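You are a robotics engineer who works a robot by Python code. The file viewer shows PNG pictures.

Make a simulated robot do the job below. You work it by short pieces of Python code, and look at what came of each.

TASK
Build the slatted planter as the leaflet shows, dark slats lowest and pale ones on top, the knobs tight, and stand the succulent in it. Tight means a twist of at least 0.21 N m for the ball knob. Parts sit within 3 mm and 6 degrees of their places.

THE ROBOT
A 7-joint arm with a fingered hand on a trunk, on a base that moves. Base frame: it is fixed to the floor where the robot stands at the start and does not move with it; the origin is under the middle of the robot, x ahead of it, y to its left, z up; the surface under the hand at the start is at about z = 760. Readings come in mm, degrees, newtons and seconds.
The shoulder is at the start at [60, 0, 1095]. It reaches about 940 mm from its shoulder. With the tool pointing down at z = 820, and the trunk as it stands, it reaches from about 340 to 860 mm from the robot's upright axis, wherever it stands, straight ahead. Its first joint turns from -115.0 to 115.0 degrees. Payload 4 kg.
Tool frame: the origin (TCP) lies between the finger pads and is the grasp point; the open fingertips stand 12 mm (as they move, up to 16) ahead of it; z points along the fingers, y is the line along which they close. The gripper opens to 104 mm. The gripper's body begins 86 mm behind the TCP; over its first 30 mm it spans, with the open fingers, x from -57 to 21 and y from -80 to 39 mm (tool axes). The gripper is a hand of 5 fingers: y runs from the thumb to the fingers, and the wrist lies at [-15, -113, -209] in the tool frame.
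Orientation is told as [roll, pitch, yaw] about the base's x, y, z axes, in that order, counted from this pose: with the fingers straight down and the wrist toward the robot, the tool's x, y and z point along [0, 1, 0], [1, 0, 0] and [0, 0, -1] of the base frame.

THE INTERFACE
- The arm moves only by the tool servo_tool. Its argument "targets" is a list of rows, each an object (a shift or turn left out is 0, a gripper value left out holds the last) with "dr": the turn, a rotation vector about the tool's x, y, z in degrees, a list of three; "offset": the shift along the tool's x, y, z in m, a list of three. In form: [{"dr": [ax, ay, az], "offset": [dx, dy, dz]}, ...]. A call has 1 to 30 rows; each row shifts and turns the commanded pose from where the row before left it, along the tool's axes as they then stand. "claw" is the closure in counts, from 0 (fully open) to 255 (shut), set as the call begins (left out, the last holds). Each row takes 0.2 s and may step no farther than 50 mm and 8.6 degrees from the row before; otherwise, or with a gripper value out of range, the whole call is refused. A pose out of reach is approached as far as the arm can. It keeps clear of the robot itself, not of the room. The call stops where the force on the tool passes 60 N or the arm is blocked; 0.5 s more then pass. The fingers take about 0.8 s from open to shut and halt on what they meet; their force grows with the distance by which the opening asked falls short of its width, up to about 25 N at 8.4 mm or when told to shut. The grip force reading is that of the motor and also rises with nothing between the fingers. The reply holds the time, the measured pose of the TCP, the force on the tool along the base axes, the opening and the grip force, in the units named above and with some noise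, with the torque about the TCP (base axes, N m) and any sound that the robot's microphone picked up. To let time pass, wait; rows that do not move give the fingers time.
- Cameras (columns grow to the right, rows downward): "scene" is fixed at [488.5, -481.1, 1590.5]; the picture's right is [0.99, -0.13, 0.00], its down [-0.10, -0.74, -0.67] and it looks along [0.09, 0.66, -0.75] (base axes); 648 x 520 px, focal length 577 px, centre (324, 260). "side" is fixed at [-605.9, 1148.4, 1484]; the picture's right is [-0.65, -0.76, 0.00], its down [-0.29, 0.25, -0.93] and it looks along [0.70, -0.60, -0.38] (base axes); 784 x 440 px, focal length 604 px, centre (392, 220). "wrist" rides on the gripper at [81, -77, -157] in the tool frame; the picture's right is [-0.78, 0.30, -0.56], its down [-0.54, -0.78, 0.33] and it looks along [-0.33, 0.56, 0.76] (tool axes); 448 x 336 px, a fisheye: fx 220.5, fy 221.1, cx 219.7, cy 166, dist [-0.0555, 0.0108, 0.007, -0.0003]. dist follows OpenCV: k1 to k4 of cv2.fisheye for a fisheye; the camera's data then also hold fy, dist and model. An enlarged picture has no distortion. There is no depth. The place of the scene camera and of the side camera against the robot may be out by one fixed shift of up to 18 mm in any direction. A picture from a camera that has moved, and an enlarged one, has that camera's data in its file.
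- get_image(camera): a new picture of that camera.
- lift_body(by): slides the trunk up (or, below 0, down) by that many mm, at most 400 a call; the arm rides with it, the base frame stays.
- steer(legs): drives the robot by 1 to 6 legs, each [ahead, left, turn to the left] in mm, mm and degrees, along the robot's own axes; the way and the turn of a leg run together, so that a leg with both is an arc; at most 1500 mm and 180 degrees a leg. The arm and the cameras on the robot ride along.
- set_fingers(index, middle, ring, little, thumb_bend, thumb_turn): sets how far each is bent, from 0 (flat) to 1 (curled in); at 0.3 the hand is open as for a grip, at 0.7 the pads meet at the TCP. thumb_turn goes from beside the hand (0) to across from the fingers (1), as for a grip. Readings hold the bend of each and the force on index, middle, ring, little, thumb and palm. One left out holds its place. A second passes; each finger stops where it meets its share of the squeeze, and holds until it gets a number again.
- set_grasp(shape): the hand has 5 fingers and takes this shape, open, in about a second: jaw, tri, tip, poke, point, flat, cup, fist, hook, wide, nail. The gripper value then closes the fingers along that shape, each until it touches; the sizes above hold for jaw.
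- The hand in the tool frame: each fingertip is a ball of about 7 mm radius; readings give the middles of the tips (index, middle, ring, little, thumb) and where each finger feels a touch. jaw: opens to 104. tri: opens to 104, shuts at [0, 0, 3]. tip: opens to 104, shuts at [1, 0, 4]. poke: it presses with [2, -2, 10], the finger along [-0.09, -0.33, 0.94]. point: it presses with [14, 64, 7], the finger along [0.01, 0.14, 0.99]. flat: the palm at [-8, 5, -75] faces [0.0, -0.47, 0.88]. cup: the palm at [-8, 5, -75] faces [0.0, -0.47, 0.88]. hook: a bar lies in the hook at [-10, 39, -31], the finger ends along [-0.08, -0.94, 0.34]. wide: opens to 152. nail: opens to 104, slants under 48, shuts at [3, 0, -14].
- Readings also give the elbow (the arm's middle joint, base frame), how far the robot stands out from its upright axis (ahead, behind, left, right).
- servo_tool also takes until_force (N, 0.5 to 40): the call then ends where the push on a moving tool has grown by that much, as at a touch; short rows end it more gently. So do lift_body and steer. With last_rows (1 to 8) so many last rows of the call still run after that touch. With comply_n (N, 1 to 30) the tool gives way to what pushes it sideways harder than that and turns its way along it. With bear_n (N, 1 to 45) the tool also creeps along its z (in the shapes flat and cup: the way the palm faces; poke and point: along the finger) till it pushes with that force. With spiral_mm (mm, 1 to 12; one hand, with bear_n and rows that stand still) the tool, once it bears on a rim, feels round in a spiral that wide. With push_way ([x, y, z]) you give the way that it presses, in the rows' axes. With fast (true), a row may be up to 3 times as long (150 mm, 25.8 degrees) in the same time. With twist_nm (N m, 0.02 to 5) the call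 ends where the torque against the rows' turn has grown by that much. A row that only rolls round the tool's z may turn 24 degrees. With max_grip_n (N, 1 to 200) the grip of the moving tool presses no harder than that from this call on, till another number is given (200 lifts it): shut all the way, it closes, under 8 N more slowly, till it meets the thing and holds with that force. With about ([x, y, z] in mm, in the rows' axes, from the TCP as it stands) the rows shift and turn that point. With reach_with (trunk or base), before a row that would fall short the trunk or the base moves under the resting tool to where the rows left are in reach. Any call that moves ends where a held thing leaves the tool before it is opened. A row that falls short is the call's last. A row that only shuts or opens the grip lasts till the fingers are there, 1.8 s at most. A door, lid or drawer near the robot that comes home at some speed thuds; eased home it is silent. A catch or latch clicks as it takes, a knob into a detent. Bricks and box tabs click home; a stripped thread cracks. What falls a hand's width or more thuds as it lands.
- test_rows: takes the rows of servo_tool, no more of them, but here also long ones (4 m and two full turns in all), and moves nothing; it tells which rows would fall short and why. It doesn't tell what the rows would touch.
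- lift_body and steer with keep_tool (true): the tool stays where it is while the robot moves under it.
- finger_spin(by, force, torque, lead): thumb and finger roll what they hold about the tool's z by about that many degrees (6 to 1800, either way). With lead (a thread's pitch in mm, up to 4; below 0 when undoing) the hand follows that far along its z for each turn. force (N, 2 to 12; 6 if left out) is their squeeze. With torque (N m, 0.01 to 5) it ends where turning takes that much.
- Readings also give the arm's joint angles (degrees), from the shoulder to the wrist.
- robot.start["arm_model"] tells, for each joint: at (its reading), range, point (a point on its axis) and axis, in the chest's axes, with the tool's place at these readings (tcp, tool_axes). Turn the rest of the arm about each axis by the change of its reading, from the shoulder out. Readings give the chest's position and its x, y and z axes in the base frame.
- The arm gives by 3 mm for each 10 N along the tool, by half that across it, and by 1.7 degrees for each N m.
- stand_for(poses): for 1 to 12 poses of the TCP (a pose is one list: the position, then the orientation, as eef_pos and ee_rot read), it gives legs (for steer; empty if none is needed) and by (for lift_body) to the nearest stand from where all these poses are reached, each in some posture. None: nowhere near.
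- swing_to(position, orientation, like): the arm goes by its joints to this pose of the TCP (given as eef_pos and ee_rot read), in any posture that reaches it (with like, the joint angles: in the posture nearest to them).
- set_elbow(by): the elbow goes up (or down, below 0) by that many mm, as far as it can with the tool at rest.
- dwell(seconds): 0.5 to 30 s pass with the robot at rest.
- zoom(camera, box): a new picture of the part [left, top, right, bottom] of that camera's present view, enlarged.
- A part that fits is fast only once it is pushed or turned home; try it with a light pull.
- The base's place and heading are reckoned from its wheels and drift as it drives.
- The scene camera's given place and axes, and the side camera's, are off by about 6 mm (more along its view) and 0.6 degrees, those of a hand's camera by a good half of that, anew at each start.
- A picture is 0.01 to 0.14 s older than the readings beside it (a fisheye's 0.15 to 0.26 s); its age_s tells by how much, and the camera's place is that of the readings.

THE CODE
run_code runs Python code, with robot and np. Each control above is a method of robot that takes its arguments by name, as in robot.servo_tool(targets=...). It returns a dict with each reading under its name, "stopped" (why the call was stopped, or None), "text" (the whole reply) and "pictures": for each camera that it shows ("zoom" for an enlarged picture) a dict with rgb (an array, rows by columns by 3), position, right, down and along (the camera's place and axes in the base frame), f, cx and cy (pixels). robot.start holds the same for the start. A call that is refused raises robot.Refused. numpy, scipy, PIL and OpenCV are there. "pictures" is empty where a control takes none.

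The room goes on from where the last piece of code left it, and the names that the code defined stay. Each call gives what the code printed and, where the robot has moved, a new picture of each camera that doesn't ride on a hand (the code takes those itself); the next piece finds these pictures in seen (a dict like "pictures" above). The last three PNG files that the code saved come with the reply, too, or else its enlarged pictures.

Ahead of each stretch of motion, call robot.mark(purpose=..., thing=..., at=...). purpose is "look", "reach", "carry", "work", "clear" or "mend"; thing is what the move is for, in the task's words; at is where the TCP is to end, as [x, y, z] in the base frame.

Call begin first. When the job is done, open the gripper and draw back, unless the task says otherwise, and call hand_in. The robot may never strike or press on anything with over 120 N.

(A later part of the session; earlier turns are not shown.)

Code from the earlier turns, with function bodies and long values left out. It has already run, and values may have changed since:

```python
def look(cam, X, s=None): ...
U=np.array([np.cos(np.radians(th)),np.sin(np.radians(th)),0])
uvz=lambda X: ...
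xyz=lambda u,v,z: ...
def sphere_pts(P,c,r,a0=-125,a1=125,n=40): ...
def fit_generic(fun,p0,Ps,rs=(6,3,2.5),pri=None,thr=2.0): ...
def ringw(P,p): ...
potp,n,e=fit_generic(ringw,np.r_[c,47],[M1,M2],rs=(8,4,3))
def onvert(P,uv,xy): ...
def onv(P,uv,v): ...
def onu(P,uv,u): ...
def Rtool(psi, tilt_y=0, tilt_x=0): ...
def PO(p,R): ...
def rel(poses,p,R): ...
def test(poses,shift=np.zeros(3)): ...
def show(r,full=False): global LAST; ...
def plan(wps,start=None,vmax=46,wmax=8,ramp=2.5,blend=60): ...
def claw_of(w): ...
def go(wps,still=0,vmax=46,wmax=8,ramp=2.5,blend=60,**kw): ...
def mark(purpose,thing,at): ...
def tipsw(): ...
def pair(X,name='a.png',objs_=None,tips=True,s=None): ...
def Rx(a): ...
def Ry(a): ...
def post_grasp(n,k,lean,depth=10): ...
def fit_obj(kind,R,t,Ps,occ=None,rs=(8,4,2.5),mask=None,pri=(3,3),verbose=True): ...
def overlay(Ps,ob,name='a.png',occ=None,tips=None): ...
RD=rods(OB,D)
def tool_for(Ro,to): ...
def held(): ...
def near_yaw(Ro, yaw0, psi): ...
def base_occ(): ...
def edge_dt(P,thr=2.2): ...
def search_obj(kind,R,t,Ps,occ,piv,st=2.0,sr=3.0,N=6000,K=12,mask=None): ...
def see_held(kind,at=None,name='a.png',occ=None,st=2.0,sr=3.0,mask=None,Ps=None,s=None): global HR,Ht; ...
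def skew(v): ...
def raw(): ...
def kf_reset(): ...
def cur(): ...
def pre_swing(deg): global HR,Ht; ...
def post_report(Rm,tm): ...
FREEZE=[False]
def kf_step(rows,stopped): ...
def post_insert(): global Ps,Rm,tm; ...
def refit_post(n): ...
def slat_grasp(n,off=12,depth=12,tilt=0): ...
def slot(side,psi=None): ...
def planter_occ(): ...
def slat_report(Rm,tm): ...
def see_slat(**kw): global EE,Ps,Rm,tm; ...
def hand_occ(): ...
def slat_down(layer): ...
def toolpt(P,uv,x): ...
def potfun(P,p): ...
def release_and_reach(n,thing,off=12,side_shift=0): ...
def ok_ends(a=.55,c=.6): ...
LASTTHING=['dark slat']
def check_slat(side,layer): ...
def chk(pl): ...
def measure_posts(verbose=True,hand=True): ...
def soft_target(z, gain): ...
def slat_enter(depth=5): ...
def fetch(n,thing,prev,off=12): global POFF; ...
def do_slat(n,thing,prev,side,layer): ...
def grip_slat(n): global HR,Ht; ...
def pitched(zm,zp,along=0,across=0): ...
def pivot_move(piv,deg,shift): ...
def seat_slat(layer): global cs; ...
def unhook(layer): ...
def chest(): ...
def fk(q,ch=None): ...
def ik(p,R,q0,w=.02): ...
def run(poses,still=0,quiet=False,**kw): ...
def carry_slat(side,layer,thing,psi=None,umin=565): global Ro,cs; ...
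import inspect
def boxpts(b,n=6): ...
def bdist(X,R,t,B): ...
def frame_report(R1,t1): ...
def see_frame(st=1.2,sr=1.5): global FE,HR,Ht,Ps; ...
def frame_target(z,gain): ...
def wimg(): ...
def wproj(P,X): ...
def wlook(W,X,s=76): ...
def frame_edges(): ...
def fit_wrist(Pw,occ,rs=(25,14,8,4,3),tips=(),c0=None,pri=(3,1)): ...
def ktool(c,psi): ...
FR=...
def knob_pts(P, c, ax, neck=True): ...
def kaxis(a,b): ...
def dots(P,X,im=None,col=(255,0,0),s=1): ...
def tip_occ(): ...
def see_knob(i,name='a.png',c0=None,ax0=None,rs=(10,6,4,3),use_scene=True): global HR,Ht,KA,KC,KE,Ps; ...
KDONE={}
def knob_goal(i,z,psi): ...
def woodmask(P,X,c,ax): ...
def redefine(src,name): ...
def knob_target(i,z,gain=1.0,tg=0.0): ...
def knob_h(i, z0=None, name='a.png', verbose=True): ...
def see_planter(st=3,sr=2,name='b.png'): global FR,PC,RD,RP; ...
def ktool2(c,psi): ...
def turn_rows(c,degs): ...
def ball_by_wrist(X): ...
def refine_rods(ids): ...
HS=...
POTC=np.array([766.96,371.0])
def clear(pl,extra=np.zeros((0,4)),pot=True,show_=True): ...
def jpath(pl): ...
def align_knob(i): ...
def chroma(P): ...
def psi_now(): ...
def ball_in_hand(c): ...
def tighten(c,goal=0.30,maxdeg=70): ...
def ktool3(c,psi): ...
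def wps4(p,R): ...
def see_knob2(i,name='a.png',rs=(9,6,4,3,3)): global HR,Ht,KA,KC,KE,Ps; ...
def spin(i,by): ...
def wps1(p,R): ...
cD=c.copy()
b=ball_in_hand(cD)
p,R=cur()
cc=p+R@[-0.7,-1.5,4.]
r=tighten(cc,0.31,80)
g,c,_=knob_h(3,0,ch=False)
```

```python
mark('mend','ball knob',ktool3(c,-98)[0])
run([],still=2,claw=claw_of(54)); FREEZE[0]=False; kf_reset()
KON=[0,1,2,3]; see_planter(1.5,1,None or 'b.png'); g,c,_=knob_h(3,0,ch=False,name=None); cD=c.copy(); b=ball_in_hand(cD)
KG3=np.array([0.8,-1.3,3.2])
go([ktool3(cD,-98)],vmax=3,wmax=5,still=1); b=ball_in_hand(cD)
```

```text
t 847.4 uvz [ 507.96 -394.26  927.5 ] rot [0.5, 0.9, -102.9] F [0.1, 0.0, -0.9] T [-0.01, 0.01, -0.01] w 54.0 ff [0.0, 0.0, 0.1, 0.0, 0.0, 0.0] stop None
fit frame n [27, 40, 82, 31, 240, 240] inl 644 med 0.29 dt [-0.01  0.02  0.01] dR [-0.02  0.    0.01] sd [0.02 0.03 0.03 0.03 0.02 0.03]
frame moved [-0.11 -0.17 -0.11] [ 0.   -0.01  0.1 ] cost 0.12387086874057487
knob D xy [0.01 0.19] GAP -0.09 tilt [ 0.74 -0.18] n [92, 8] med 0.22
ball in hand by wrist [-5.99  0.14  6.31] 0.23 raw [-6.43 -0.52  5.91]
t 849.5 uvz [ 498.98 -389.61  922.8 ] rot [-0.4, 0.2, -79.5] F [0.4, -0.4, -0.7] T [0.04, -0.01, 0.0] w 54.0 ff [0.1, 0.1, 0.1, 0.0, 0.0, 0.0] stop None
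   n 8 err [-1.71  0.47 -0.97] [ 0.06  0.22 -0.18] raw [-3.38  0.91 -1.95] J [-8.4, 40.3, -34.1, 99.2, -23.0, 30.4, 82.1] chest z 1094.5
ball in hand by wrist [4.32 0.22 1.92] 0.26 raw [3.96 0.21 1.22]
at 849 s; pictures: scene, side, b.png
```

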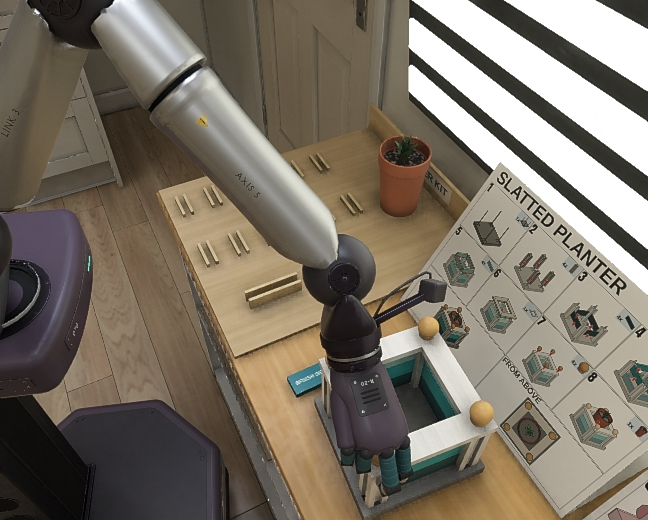

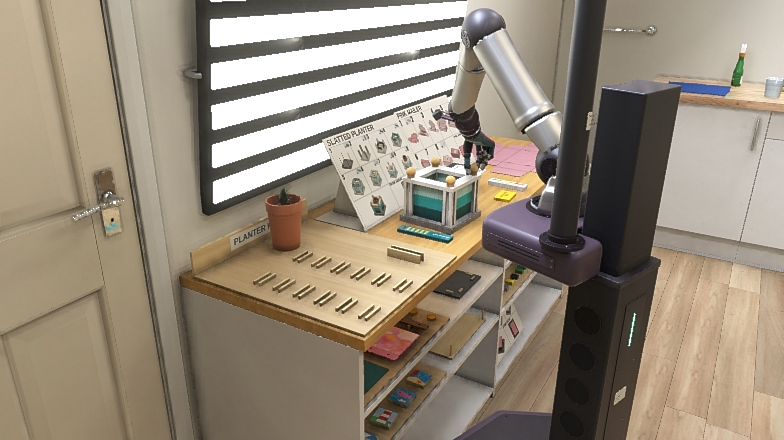

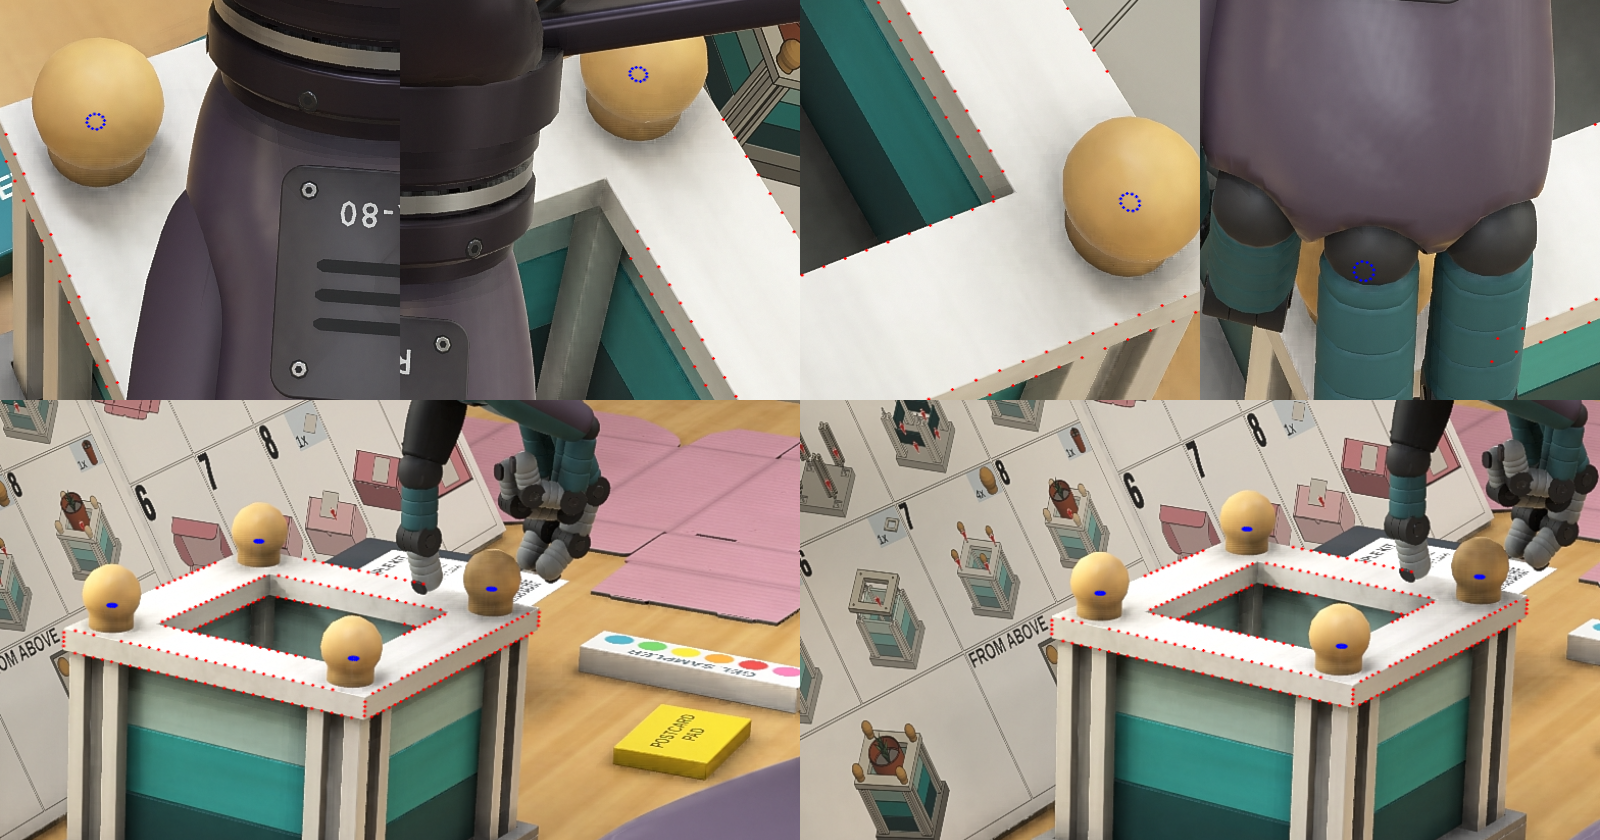

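```python
FREEZE[0]=True; kf_reset(); p,R=cur()
go([(p+R@(np.array([3.3,1.5,-1.7])*.8),R)],vmax=3,still=1); b=ball_in_hand(cD)
```

```text
t 850.5 uvz [ 500.3 -390.7  924.5] rot [-0.4, 0.2, -79.4] F [0.0, 0.1, 0.6] T [0.02, -0.02, 0.01] w 54.0 ff [0.0, 0.0, 0.1, 0.0, 0.0, 0.0] stop None
   n 4 err [0. 0. 0.] [ 0. -0.  0.] raw [-1.22  0.1   0.36] J [-8.3, 40.3, -33.9, 98.9, -22.9, 30.7, 81.9] chest z 1094.5
ball in hand by wrist [2.33 0.34 3.84] 0.21 raw [ 2.5  -0.66  2.94]
at 851 s; pictures: scene, side, 1306_zoom.png
```

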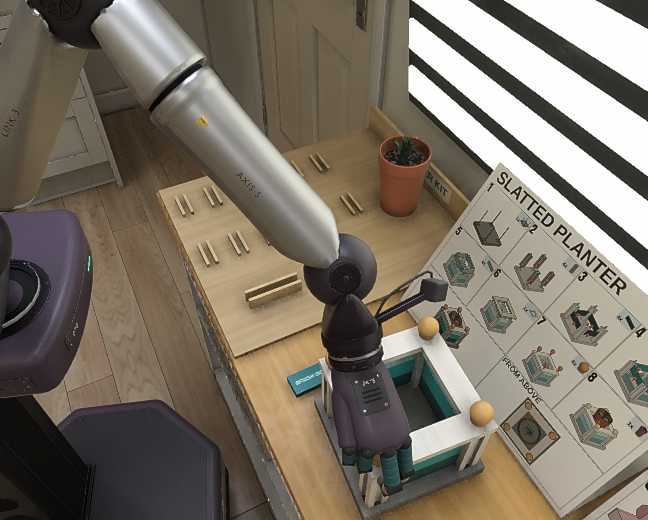

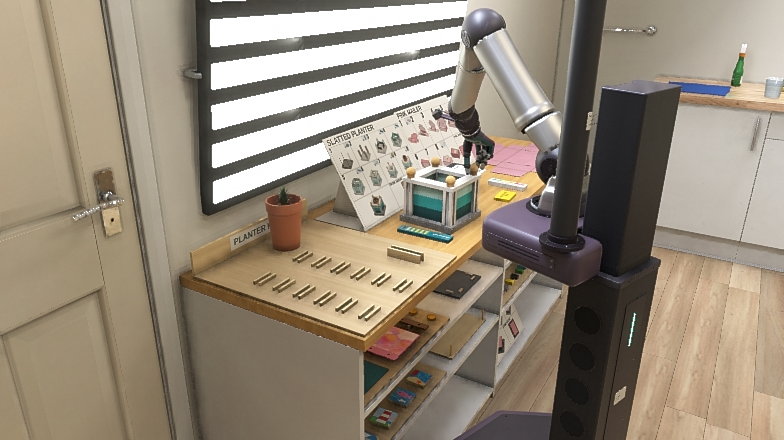

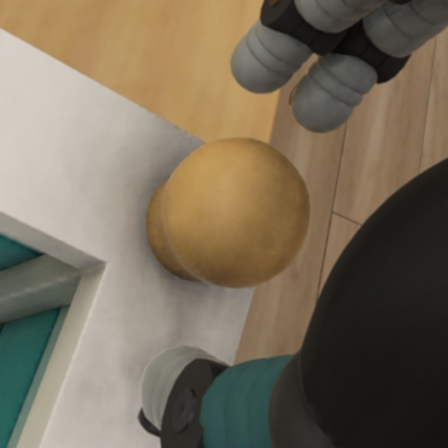

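```python
mark('work','ball knob',cur()[0]); r=run([],still=5,claw=255,max_grip_n=20); print(r.get('touch'))
if min(r['finger forces'][0],r['finger forces'][1])>4 and np.hypot(*r['wrist_force'][:2])<6:
    r=tighten(cD,0.31,62); print(r.get('touch'))
g,c,_=knob_h(3,0,ch=False); print('ball in tool (raw)',raw()[1].T@(c-raw()[0]))
```

```text
t 853.2 uvz [ 499.7  -390.91  924.3 ] rot [-0.5, 0.2, -79.6] F [-3.1, 1.7, -1.1] T [0.01, 0.04, -0.09] w 21.0 ff [8.8, 9.6, 0.1, 0.1, 18.5, 0.0] stop None
[[7.5, 15.4, 3.2], [-5.9, 12.4, 4.3], None, None, [0.5, -12.9, 2.9]]
t 855.3 uvz [ 499.96 -390.47  924.4 ] rot [-0.5, 0.0, -99.2] F [-3.1, 2.1, 0.6] T [0.0, 0.01, 0.14] w 19.4 ff [8.7, 7.7, 0.0, 0.1, 18.0, 0.0] stop None
t 856.9 uvz [ 499.96 -389.84  923.7 ] rot [-0.5, 0.1, -109.3] F [-5.8, 3.4, -0.3] T [-0.04, 0.06, 0.22] w 19.0 ff [9.7, 7.8, 0.0, 0.0, 19.3, 0.0] stop None
t 858.2 uvz [ 500.74 -387.57  923.3 ] rot [-0.4, 0.1, -119.0] F [-5.9, 1.7, 0.9] T [-0.05, 0.03, 0.26] w 19.4 ff [11.3, 7.9, 0.0, 0.1, 19.8, 0.0] stop None
t 859.4 uvz [ 500.75 -390.    924.5 ] rot [-0.6, -0.3, -128.5] F [-6.7, 3.6, 0.2] T [-0.02, 0.05, 0.31] w 20.0 ff [12.1, 8.5, 0.0, 0.0, 21.1, 0.1] stop None
turned 48.9 twist 0.31
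[[7.0, 14.5, 3.6], [-5.6, 11.5, 3.9], None, None, [0.7, -12.9, 2.7]]
knob D xy [-0.05  0.14] GAP -0.21 tilt [0.21 0.01] n [64, 31] med 0.26
ball in tool (raw) [ 1.48 -1.51  3.05]
at 859 s; pictures: scene, side, a.png
```

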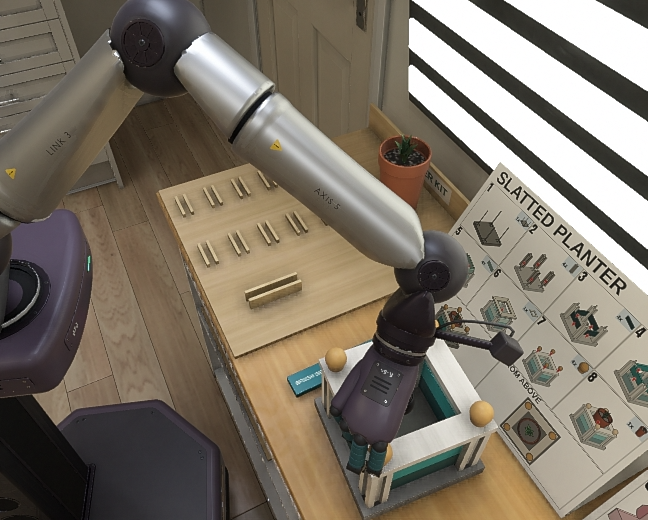

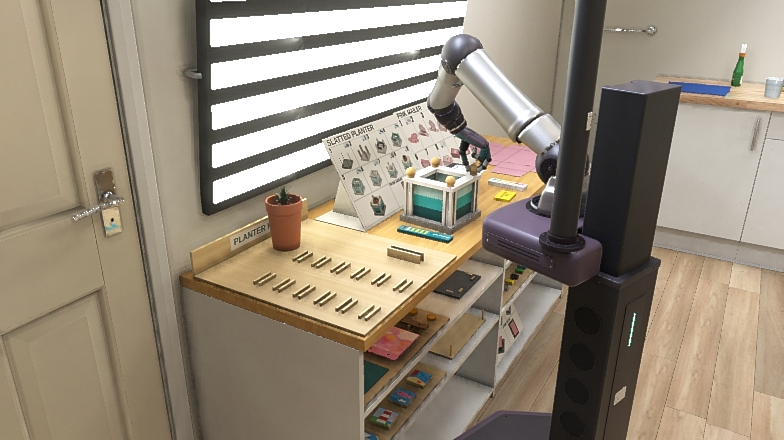

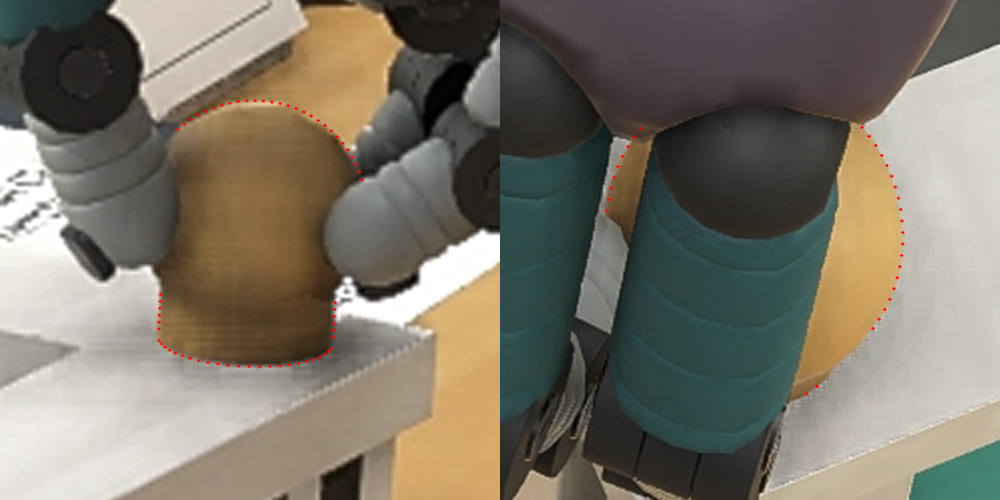

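```python
KDONE[3]=c.copy()
mark('clear','ball knob',cur()[0]+[0,0,50]); run([],still=2,claw=claw_of(56)); FREEZE[0]=False; kf_reset()
p,R=cur(); go([(p+[0,0,38],R,25),(xyz(560,-330,990),Rtool(-110))])
r=robot.set_grasp(shape='wide'); show(r); print(r['fingertips'],r['bend'])
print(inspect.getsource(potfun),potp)
```

```text
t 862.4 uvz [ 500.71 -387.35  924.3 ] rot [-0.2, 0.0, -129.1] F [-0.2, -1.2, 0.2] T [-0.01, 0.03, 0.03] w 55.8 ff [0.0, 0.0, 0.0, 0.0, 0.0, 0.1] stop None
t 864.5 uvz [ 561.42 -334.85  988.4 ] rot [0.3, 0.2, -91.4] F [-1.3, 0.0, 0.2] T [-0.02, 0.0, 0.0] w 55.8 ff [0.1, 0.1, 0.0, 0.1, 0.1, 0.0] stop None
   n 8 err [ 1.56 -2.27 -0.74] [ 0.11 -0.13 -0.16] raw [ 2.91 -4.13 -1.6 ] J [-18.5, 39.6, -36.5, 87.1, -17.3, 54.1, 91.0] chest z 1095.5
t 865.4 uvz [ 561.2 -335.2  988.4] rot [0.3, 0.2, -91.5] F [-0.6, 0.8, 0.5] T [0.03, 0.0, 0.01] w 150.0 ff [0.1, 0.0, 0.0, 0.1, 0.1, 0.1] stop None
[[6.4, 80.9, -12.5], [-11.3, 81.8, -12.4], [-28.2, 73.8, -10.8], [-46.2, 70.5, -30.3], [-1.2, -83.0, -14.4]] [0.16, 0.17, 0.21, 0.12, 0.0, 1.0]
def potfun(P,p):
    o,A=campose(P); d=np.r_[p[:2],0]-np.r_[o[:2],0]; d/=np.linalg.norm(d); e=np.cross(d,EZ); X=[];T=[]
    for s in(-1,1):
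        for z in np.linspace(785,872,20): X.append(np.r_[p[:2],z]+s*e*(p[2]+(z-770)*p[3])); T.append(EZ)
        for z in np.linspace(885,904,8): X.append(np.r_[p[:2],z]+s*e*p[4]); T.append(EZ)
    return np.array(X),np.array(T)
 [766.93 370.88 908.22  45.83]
at 865 s; pictures: scene, side
```

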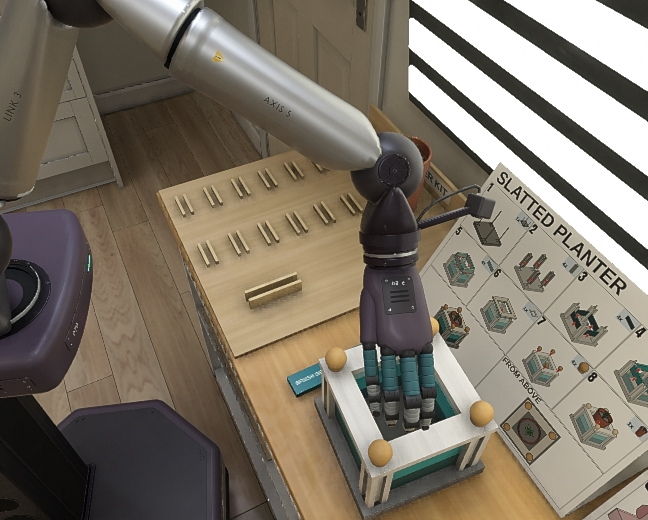

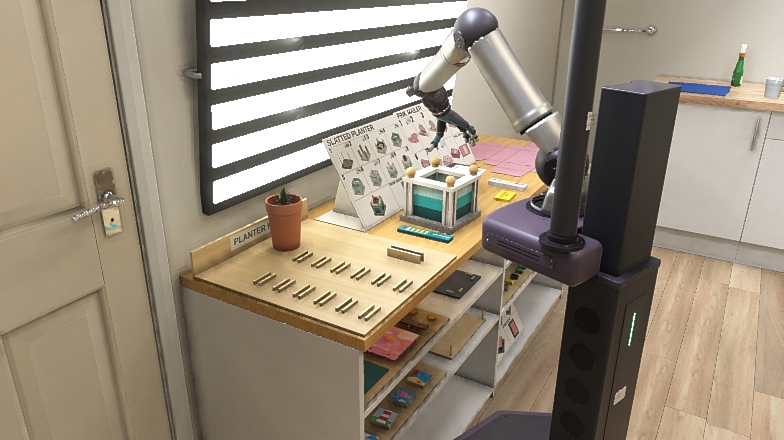

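```python
HS_TIP=HS.copy()
def hs_wide(w):
    y=w/2+7; z=3.5-max(0,w-104)*.33
    F=[[6,y,z,8],[-11,y,z,8],[-28,y-2,z-2,8],[-45,y-6,z-21,8],[6,y-3,z-22,10],[-11,y-3,z-22,10],[-28,y-7,z-24,10],[8,50,-50,10],[-28,46,-50,10],[-46,42,-52,10],[0,-y,z-1,8],[0,-y+5,z-22,11],[0,-48,-55,12]]
    return np.vstack([F,HS_TIP[[4,8,9,10,11,12]],HS_TIP[19:]])
HS=hs_wide(124)
P=look('side',np.r_[POTC,850],190); q,n,e=fit_generic(potfun,[*POTC,37.9,.085,49.8],[P],pri=lambda q:(q[:2]-POTC)/1); print('pot',q,n,e)
PSI=-14; Rk=Rtool(PSI); PG=np.array([-4,0,-3.8]); pk=np.r_[POTC,908.2]-Rk@PG; print(uvz(pk))
p,R=cur(); wps=[(xyz(690,-60,1005),Rtool(-45),120),(xyz(828,80,985),Rk,50),(pk+[0,0,32],Rk)]
o=clear(plan(wps,vmax=8,wmax=1.5)); pl=plan(wps); jpath(pl); print(len(pl),chk(pl)); clear([(pk,Rk)])
```

```text
pot [766.99 371.05  37.82   0.08  49.71] 58 0.09454881126918843
[846.66 107.19 904.4 ]
{'panel': (22.2, 78, 4), 'pot': (28.5, 78, 1), 'plant': (42.4, 78, 11)}
J min [-36.  30. -37.  57. -29.  34.  42.] max [-20.  57.  -1.  96. -18.  54.  91.] max step 7.6
17 True
{'panel': (26.3, 0, 4), 'pot': (11.1, 0, 10), 'plant': (18.6, 0, 14)}
at 865 s; pictures: scene, side, 1320_zoom.png
```

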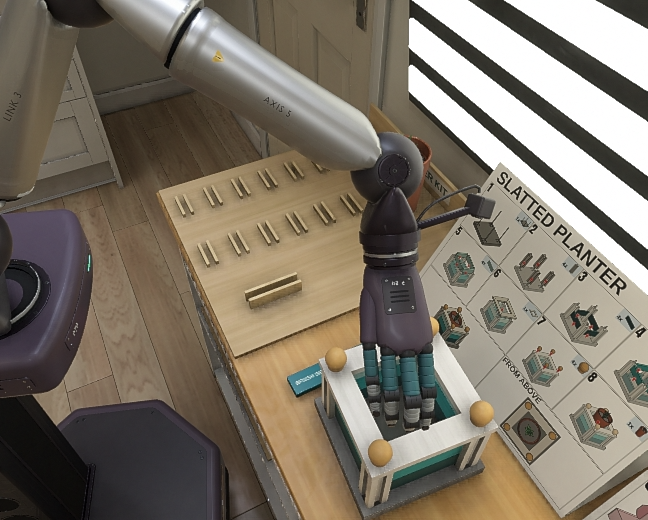

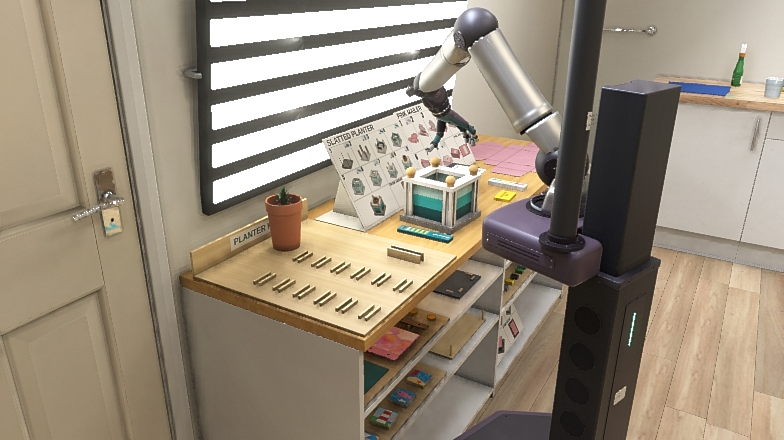

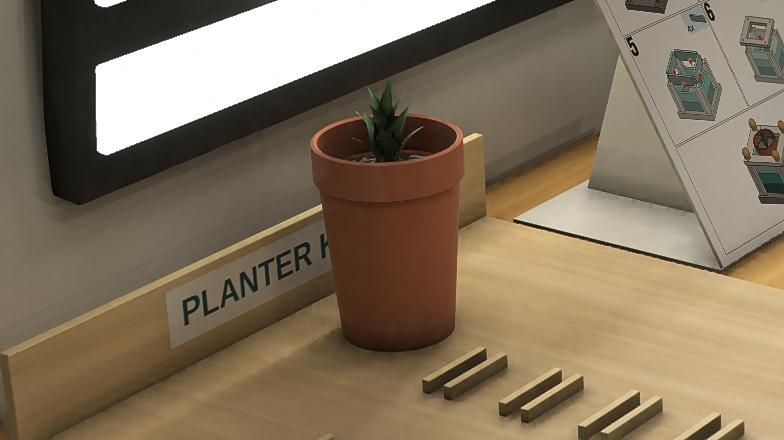

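```python
LASTTHING[0]='succulent'; mark('reach','succulent',pk)
r=run(pl,still=1,claw=47); print(r['fingertips'],r['bend'])
Ps=pair(np.r_[POTC,925.],s=130)
RDp=RD.copy(); see_planter(1.5,1,'b.png')
for i in range(4): KDONE[i]=knob_h(i,0,name=None,ch=False)[1]
print(FR[1],np.mean([KDONE[i] for i in range(4)],0))
```

```text
t 869.2 uvz [848.44 105.64 938.3 ] rot [0.0, 0.1, 4.7] F [0.1, 0.2, 0.2] T [-0.01, 0.02, -0.01] w 123.5 ff [0.1, 0.1, 0.1, 0.0, 0.0, 0.0] stop None
   n 17 err [ 1.64 -0.62  1.3 ] [ 0.03  0.04 -0.11] raw [ 2.18 -0.89  1.9 ] J [-32.4, 56.2, -2.7, 57.5, -24.1, 34.9, 42.9] chest z 1094.5
[[6.2, 69.0, -3.5], [-11.4, 69.2, -2.0], [-28.3, 69.4, -5.8], [-43.0, 66.6, -26.1], [-0.1, -69.4, -3.8]] [0.25, 0.25, 0.24, 0.17, 0.0, 1.0]
fit frame n [90, 89, 85, 92, 239, 239] inl 817 med 0.28 dt [-0.    0.01  0.02] dR [-0.02  0.   -0.02] sd [0.02 0.02 0.03 0.02 0.02 0.02]
frame moved [ 0.02  0.   -0.12] [0.02 0.   0.01] cost 0.11609895726445603
knob A xy [0.58 0.92] GAP -0.04 tilt [ 0.03 -0.11] n [92, 77] med 0.2
knob B xy [ 0.46 -0.07] GAP -0.06 tilt [ 0.16 -0.15] n [92, 80] med 0.19
knob C xy [-0.2  -0.08] GAP -0.09 tilt [ 0.13 -0.02] n [92, 78] med 0.27
knob D xy [-0.1   0.23] GAP 0.01 tilt [0.16 0.57] n [92, 74] med 0.17
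[ 652.76 -123.49  898.53] [ 653.13 -122.51  921.59]
at 869 s; pictures: scene, side, a.png, b.png
```

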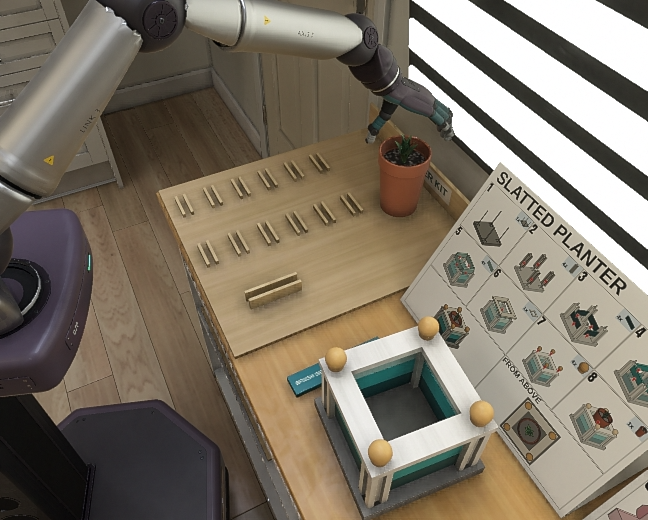

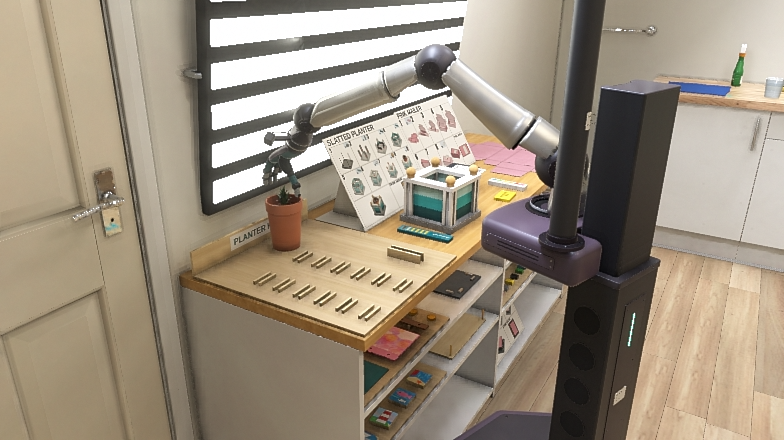

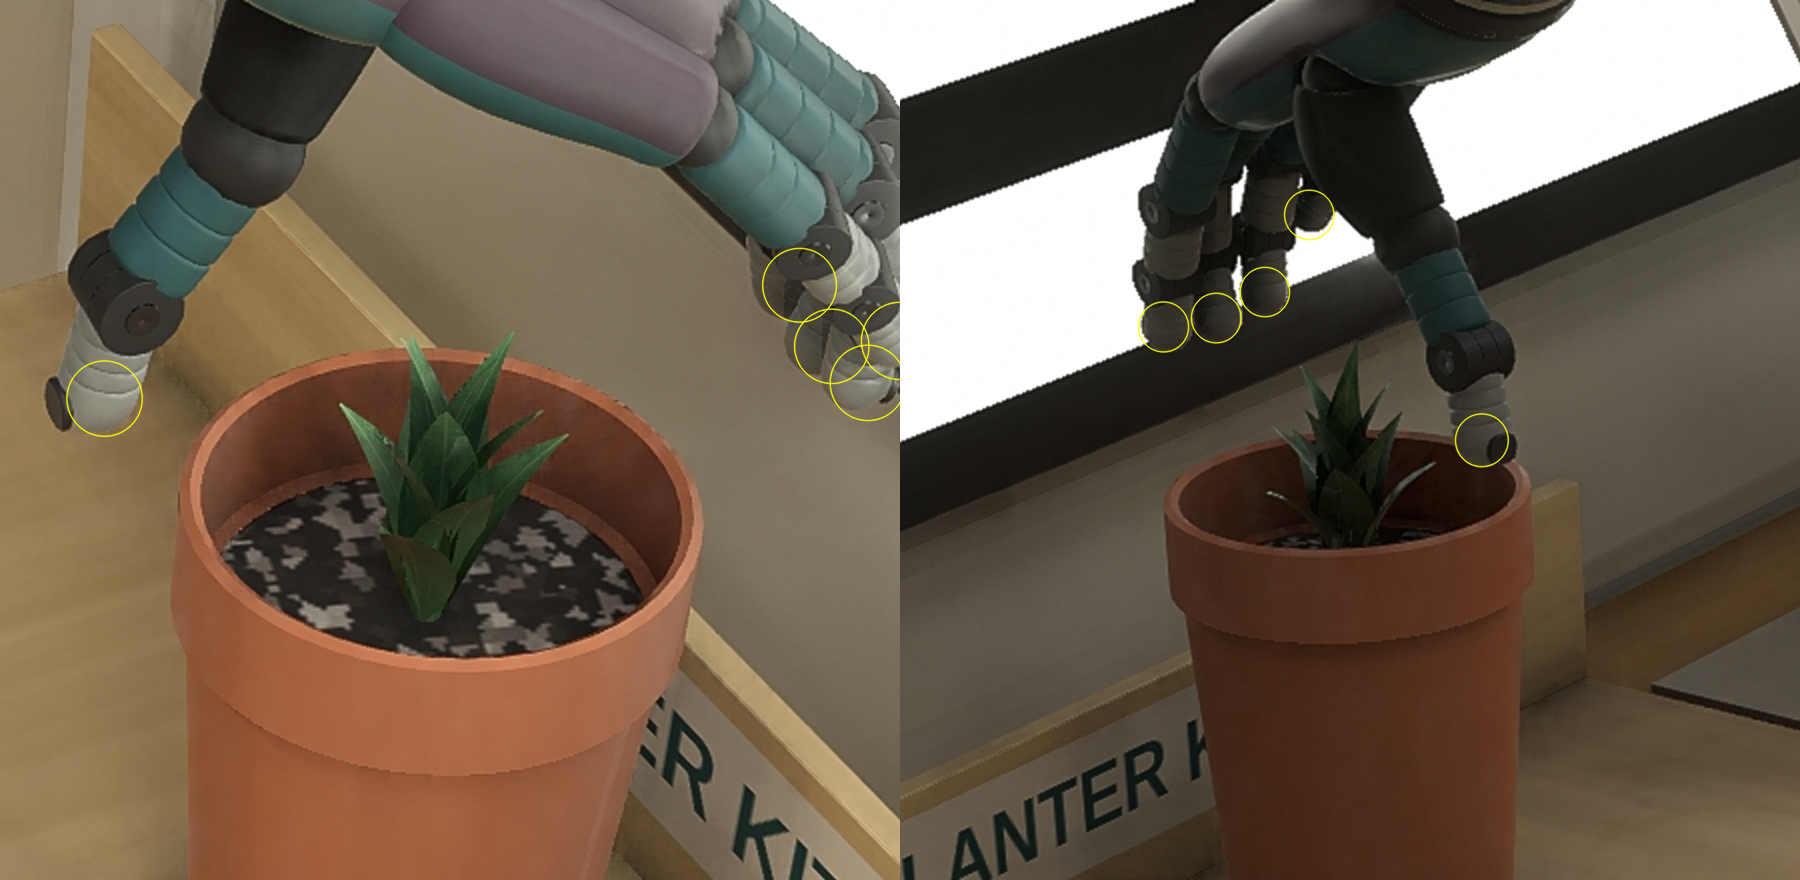

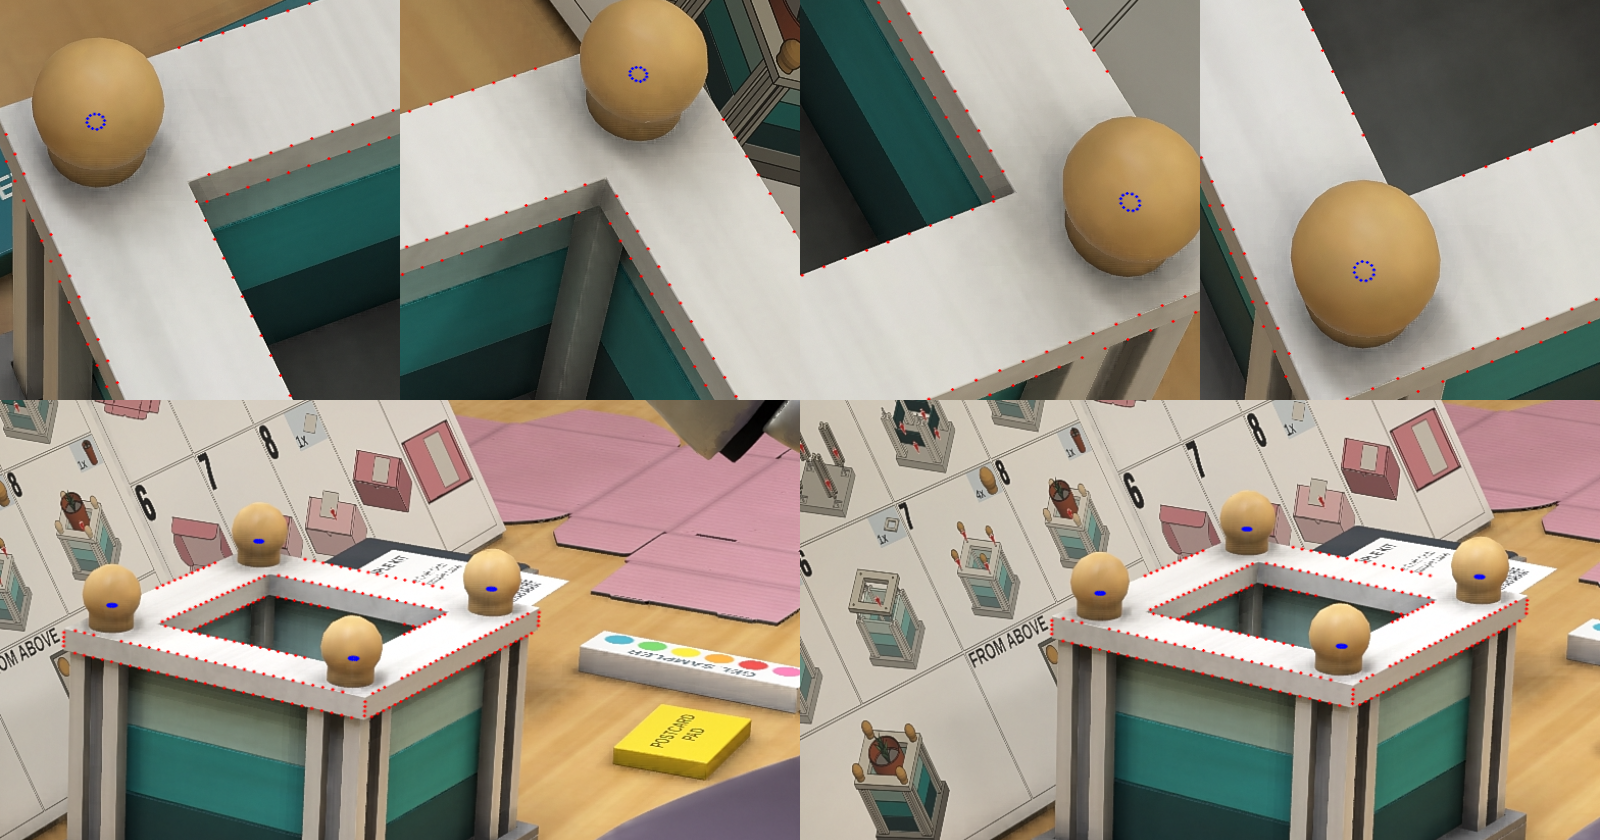

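```python
PCEN=np.array([653.0,-122.9])
PG=np.array([-4,0,-4.4]); pk=np.r_[POTC,908.2]-Rk@PG
go([(pk+U*.5,Rk)],vmax=14,still=1); p,R=raw(); print('rim centre in tool',R.T@(np.r_[POTC,908.2]-p))
Ps=pair(np.r_[POTC,905.],s=130)
```

```text
t 871.3 uvz [846.61 107.43 905.5 ] rot [0.0, 0.0, 4.7] F [0.0, -0.6, 0.5] T [0.03, 0.0, -0.02] w 123.5 ff [0.1, 0.0, 0.0, 0.0, 0.1, 0.1] stop None
   n 5 err [-0.2   0.02  0.7 ] [ 0.01 -0.   -0.04] raw [-0.59  0.05  1.7 ] J [-33.4, 58.8, -4.2, 58.6, -24.6, 31.4, 45.1] chest z 1094.5
rim centre in tool [-4.22  0.11 -2.7 ]
at 871 s; pictures: scene, side, a.png
```

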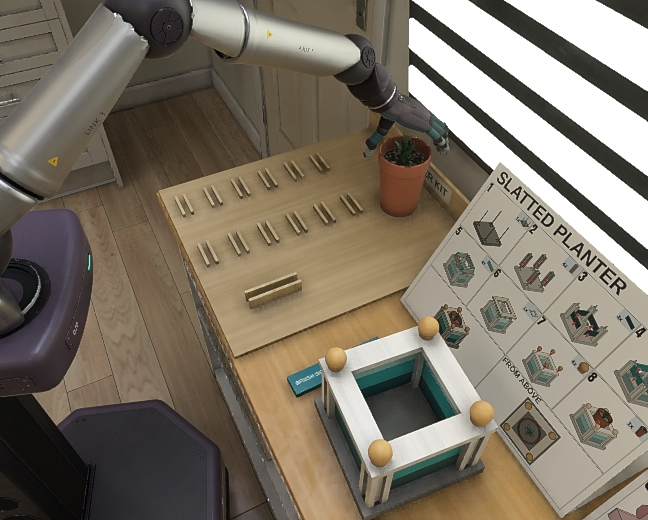

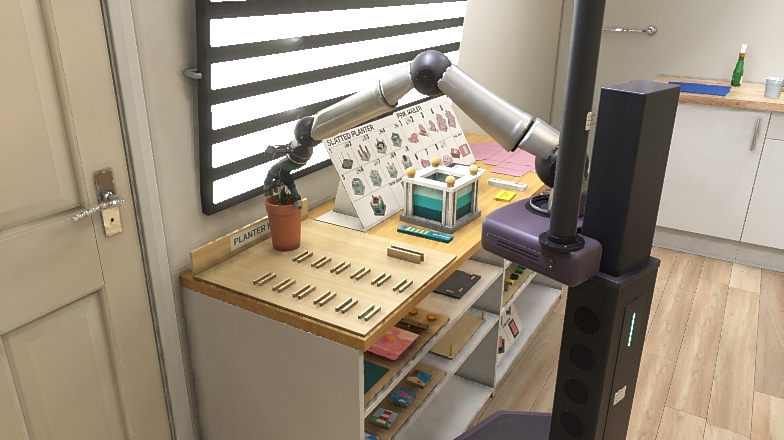

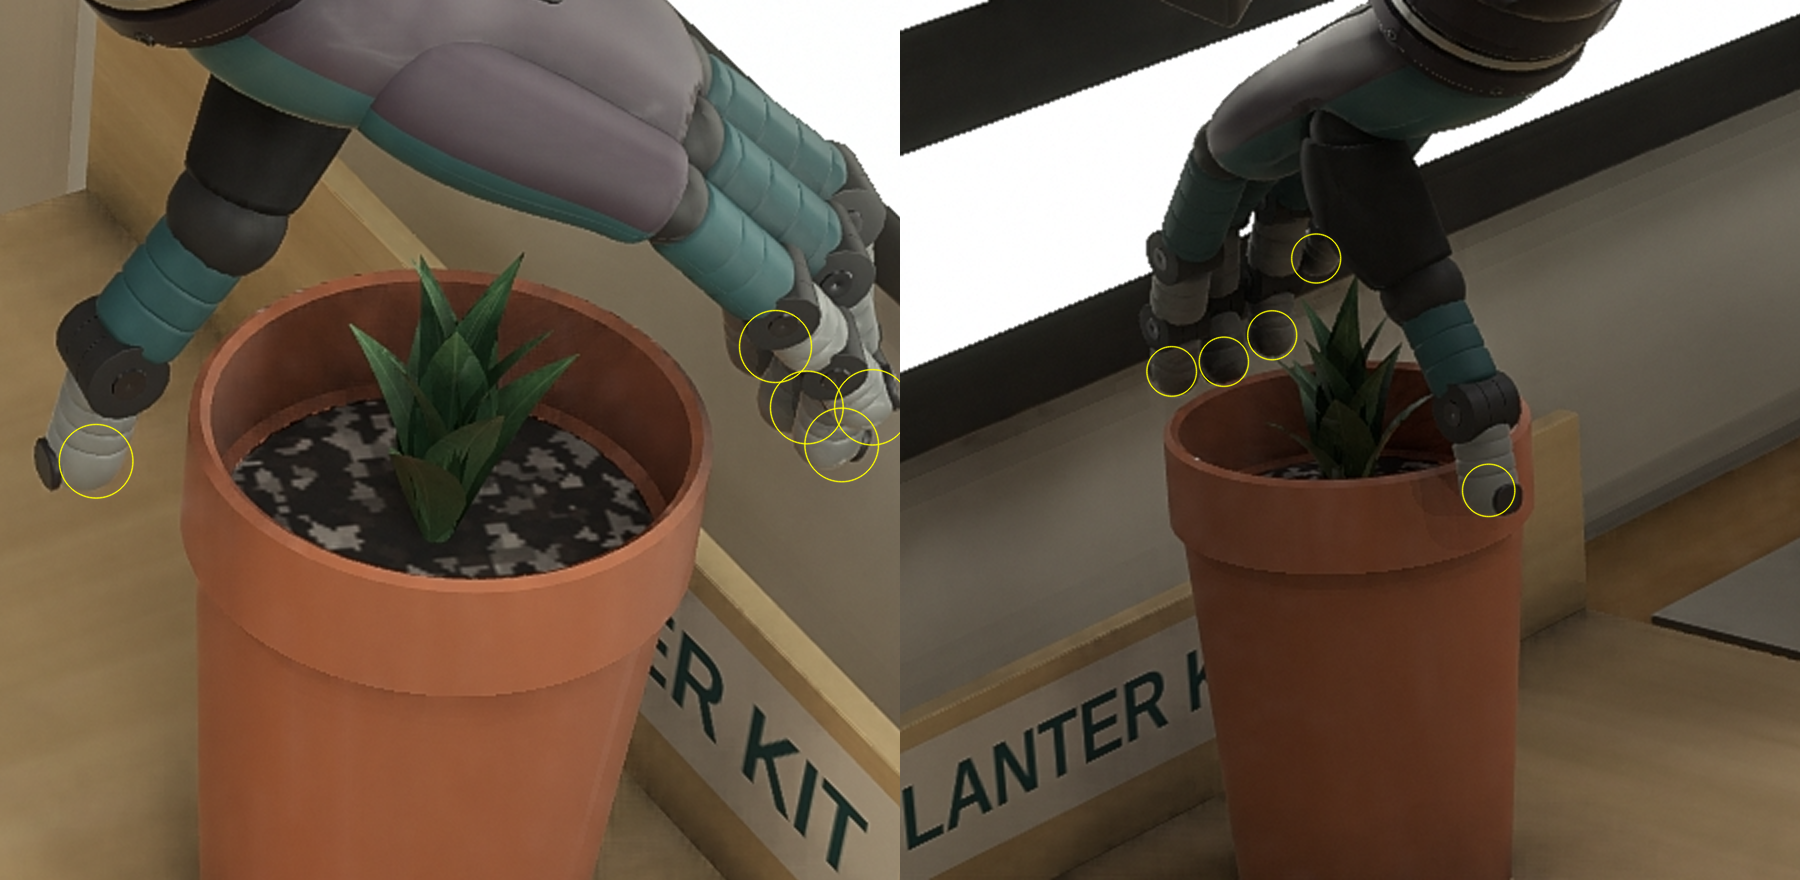

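```python
FREEZE[0]=True; p,R=cur()
r=run([(p-[0,0,1.3],R),(p-[0,0,2.4],R)],still=1,claw=72); print(r['fingertips'],'rim in tool',raw()[1].T@(np.r_[POTC,908.2]-raw()[0]))
r=run([],still=6,claw=255,max_grip_n=22); print(r['fingertips'],r.get('touch'),r['bend'])
Ps=pair(np.r_[POTC,905.],s=130,tips=False)
```

```text
t 872.4 uvz [848.01 108.11 903.7 ] rot [0.0, 0.0, 4.7] F [0.3, 0.3, 0.0] T [-0.01, -0.02, 0.0] w 109.7 ff [0.0, 0.1, 0.1, 0.1, 0.0, 0.1] stop None
   n 2 err [0. 0. 0.] [0. 0. 0.] raw [0.71 1.13 1.6 ] J [-33.5, 59.0, -4.2, 58.4, -24.6, 31.4, 45.2] chest z 1094.5
[[6.2, 60.1, 2.0], [-11.0, 61.7, 2.5], [-26.7, 60.9, -1.0], [-42.8, 59.5, -20.5], [-0.7, -58.2, 0.7]] rim in tool [-5.23 -1.07 -4.5 ]
t 874.5 uvz [846.24 108.51 903.2 ] rot [0.0, 0.4, 4.7] F [-0.3, 0.0, 2.4] T [-0.02, 0.24, 0.01] w 93.4 ff [11.0, 6.7, 3.1, 0.0, 22.7, 0.0] stop None
[[6.0, 54.8, 3.2], [-12.0, 55.2, 3.8], [-27.3, 50.7, 0.7], [-43.7, 58.0, -20.5], [1.6, -52.0, 3.6]] [[4.6, 49.1, -2.7], [-9.8, 50.1, 3.9], [-25.3, 46.3, -0.6], None, [-0.7, -47.4, -1.8]] [0.33, 0.33, 0.36, 0.3, 0.35, 0.98]
at 875 s; pictures: scene, side, a.png
```

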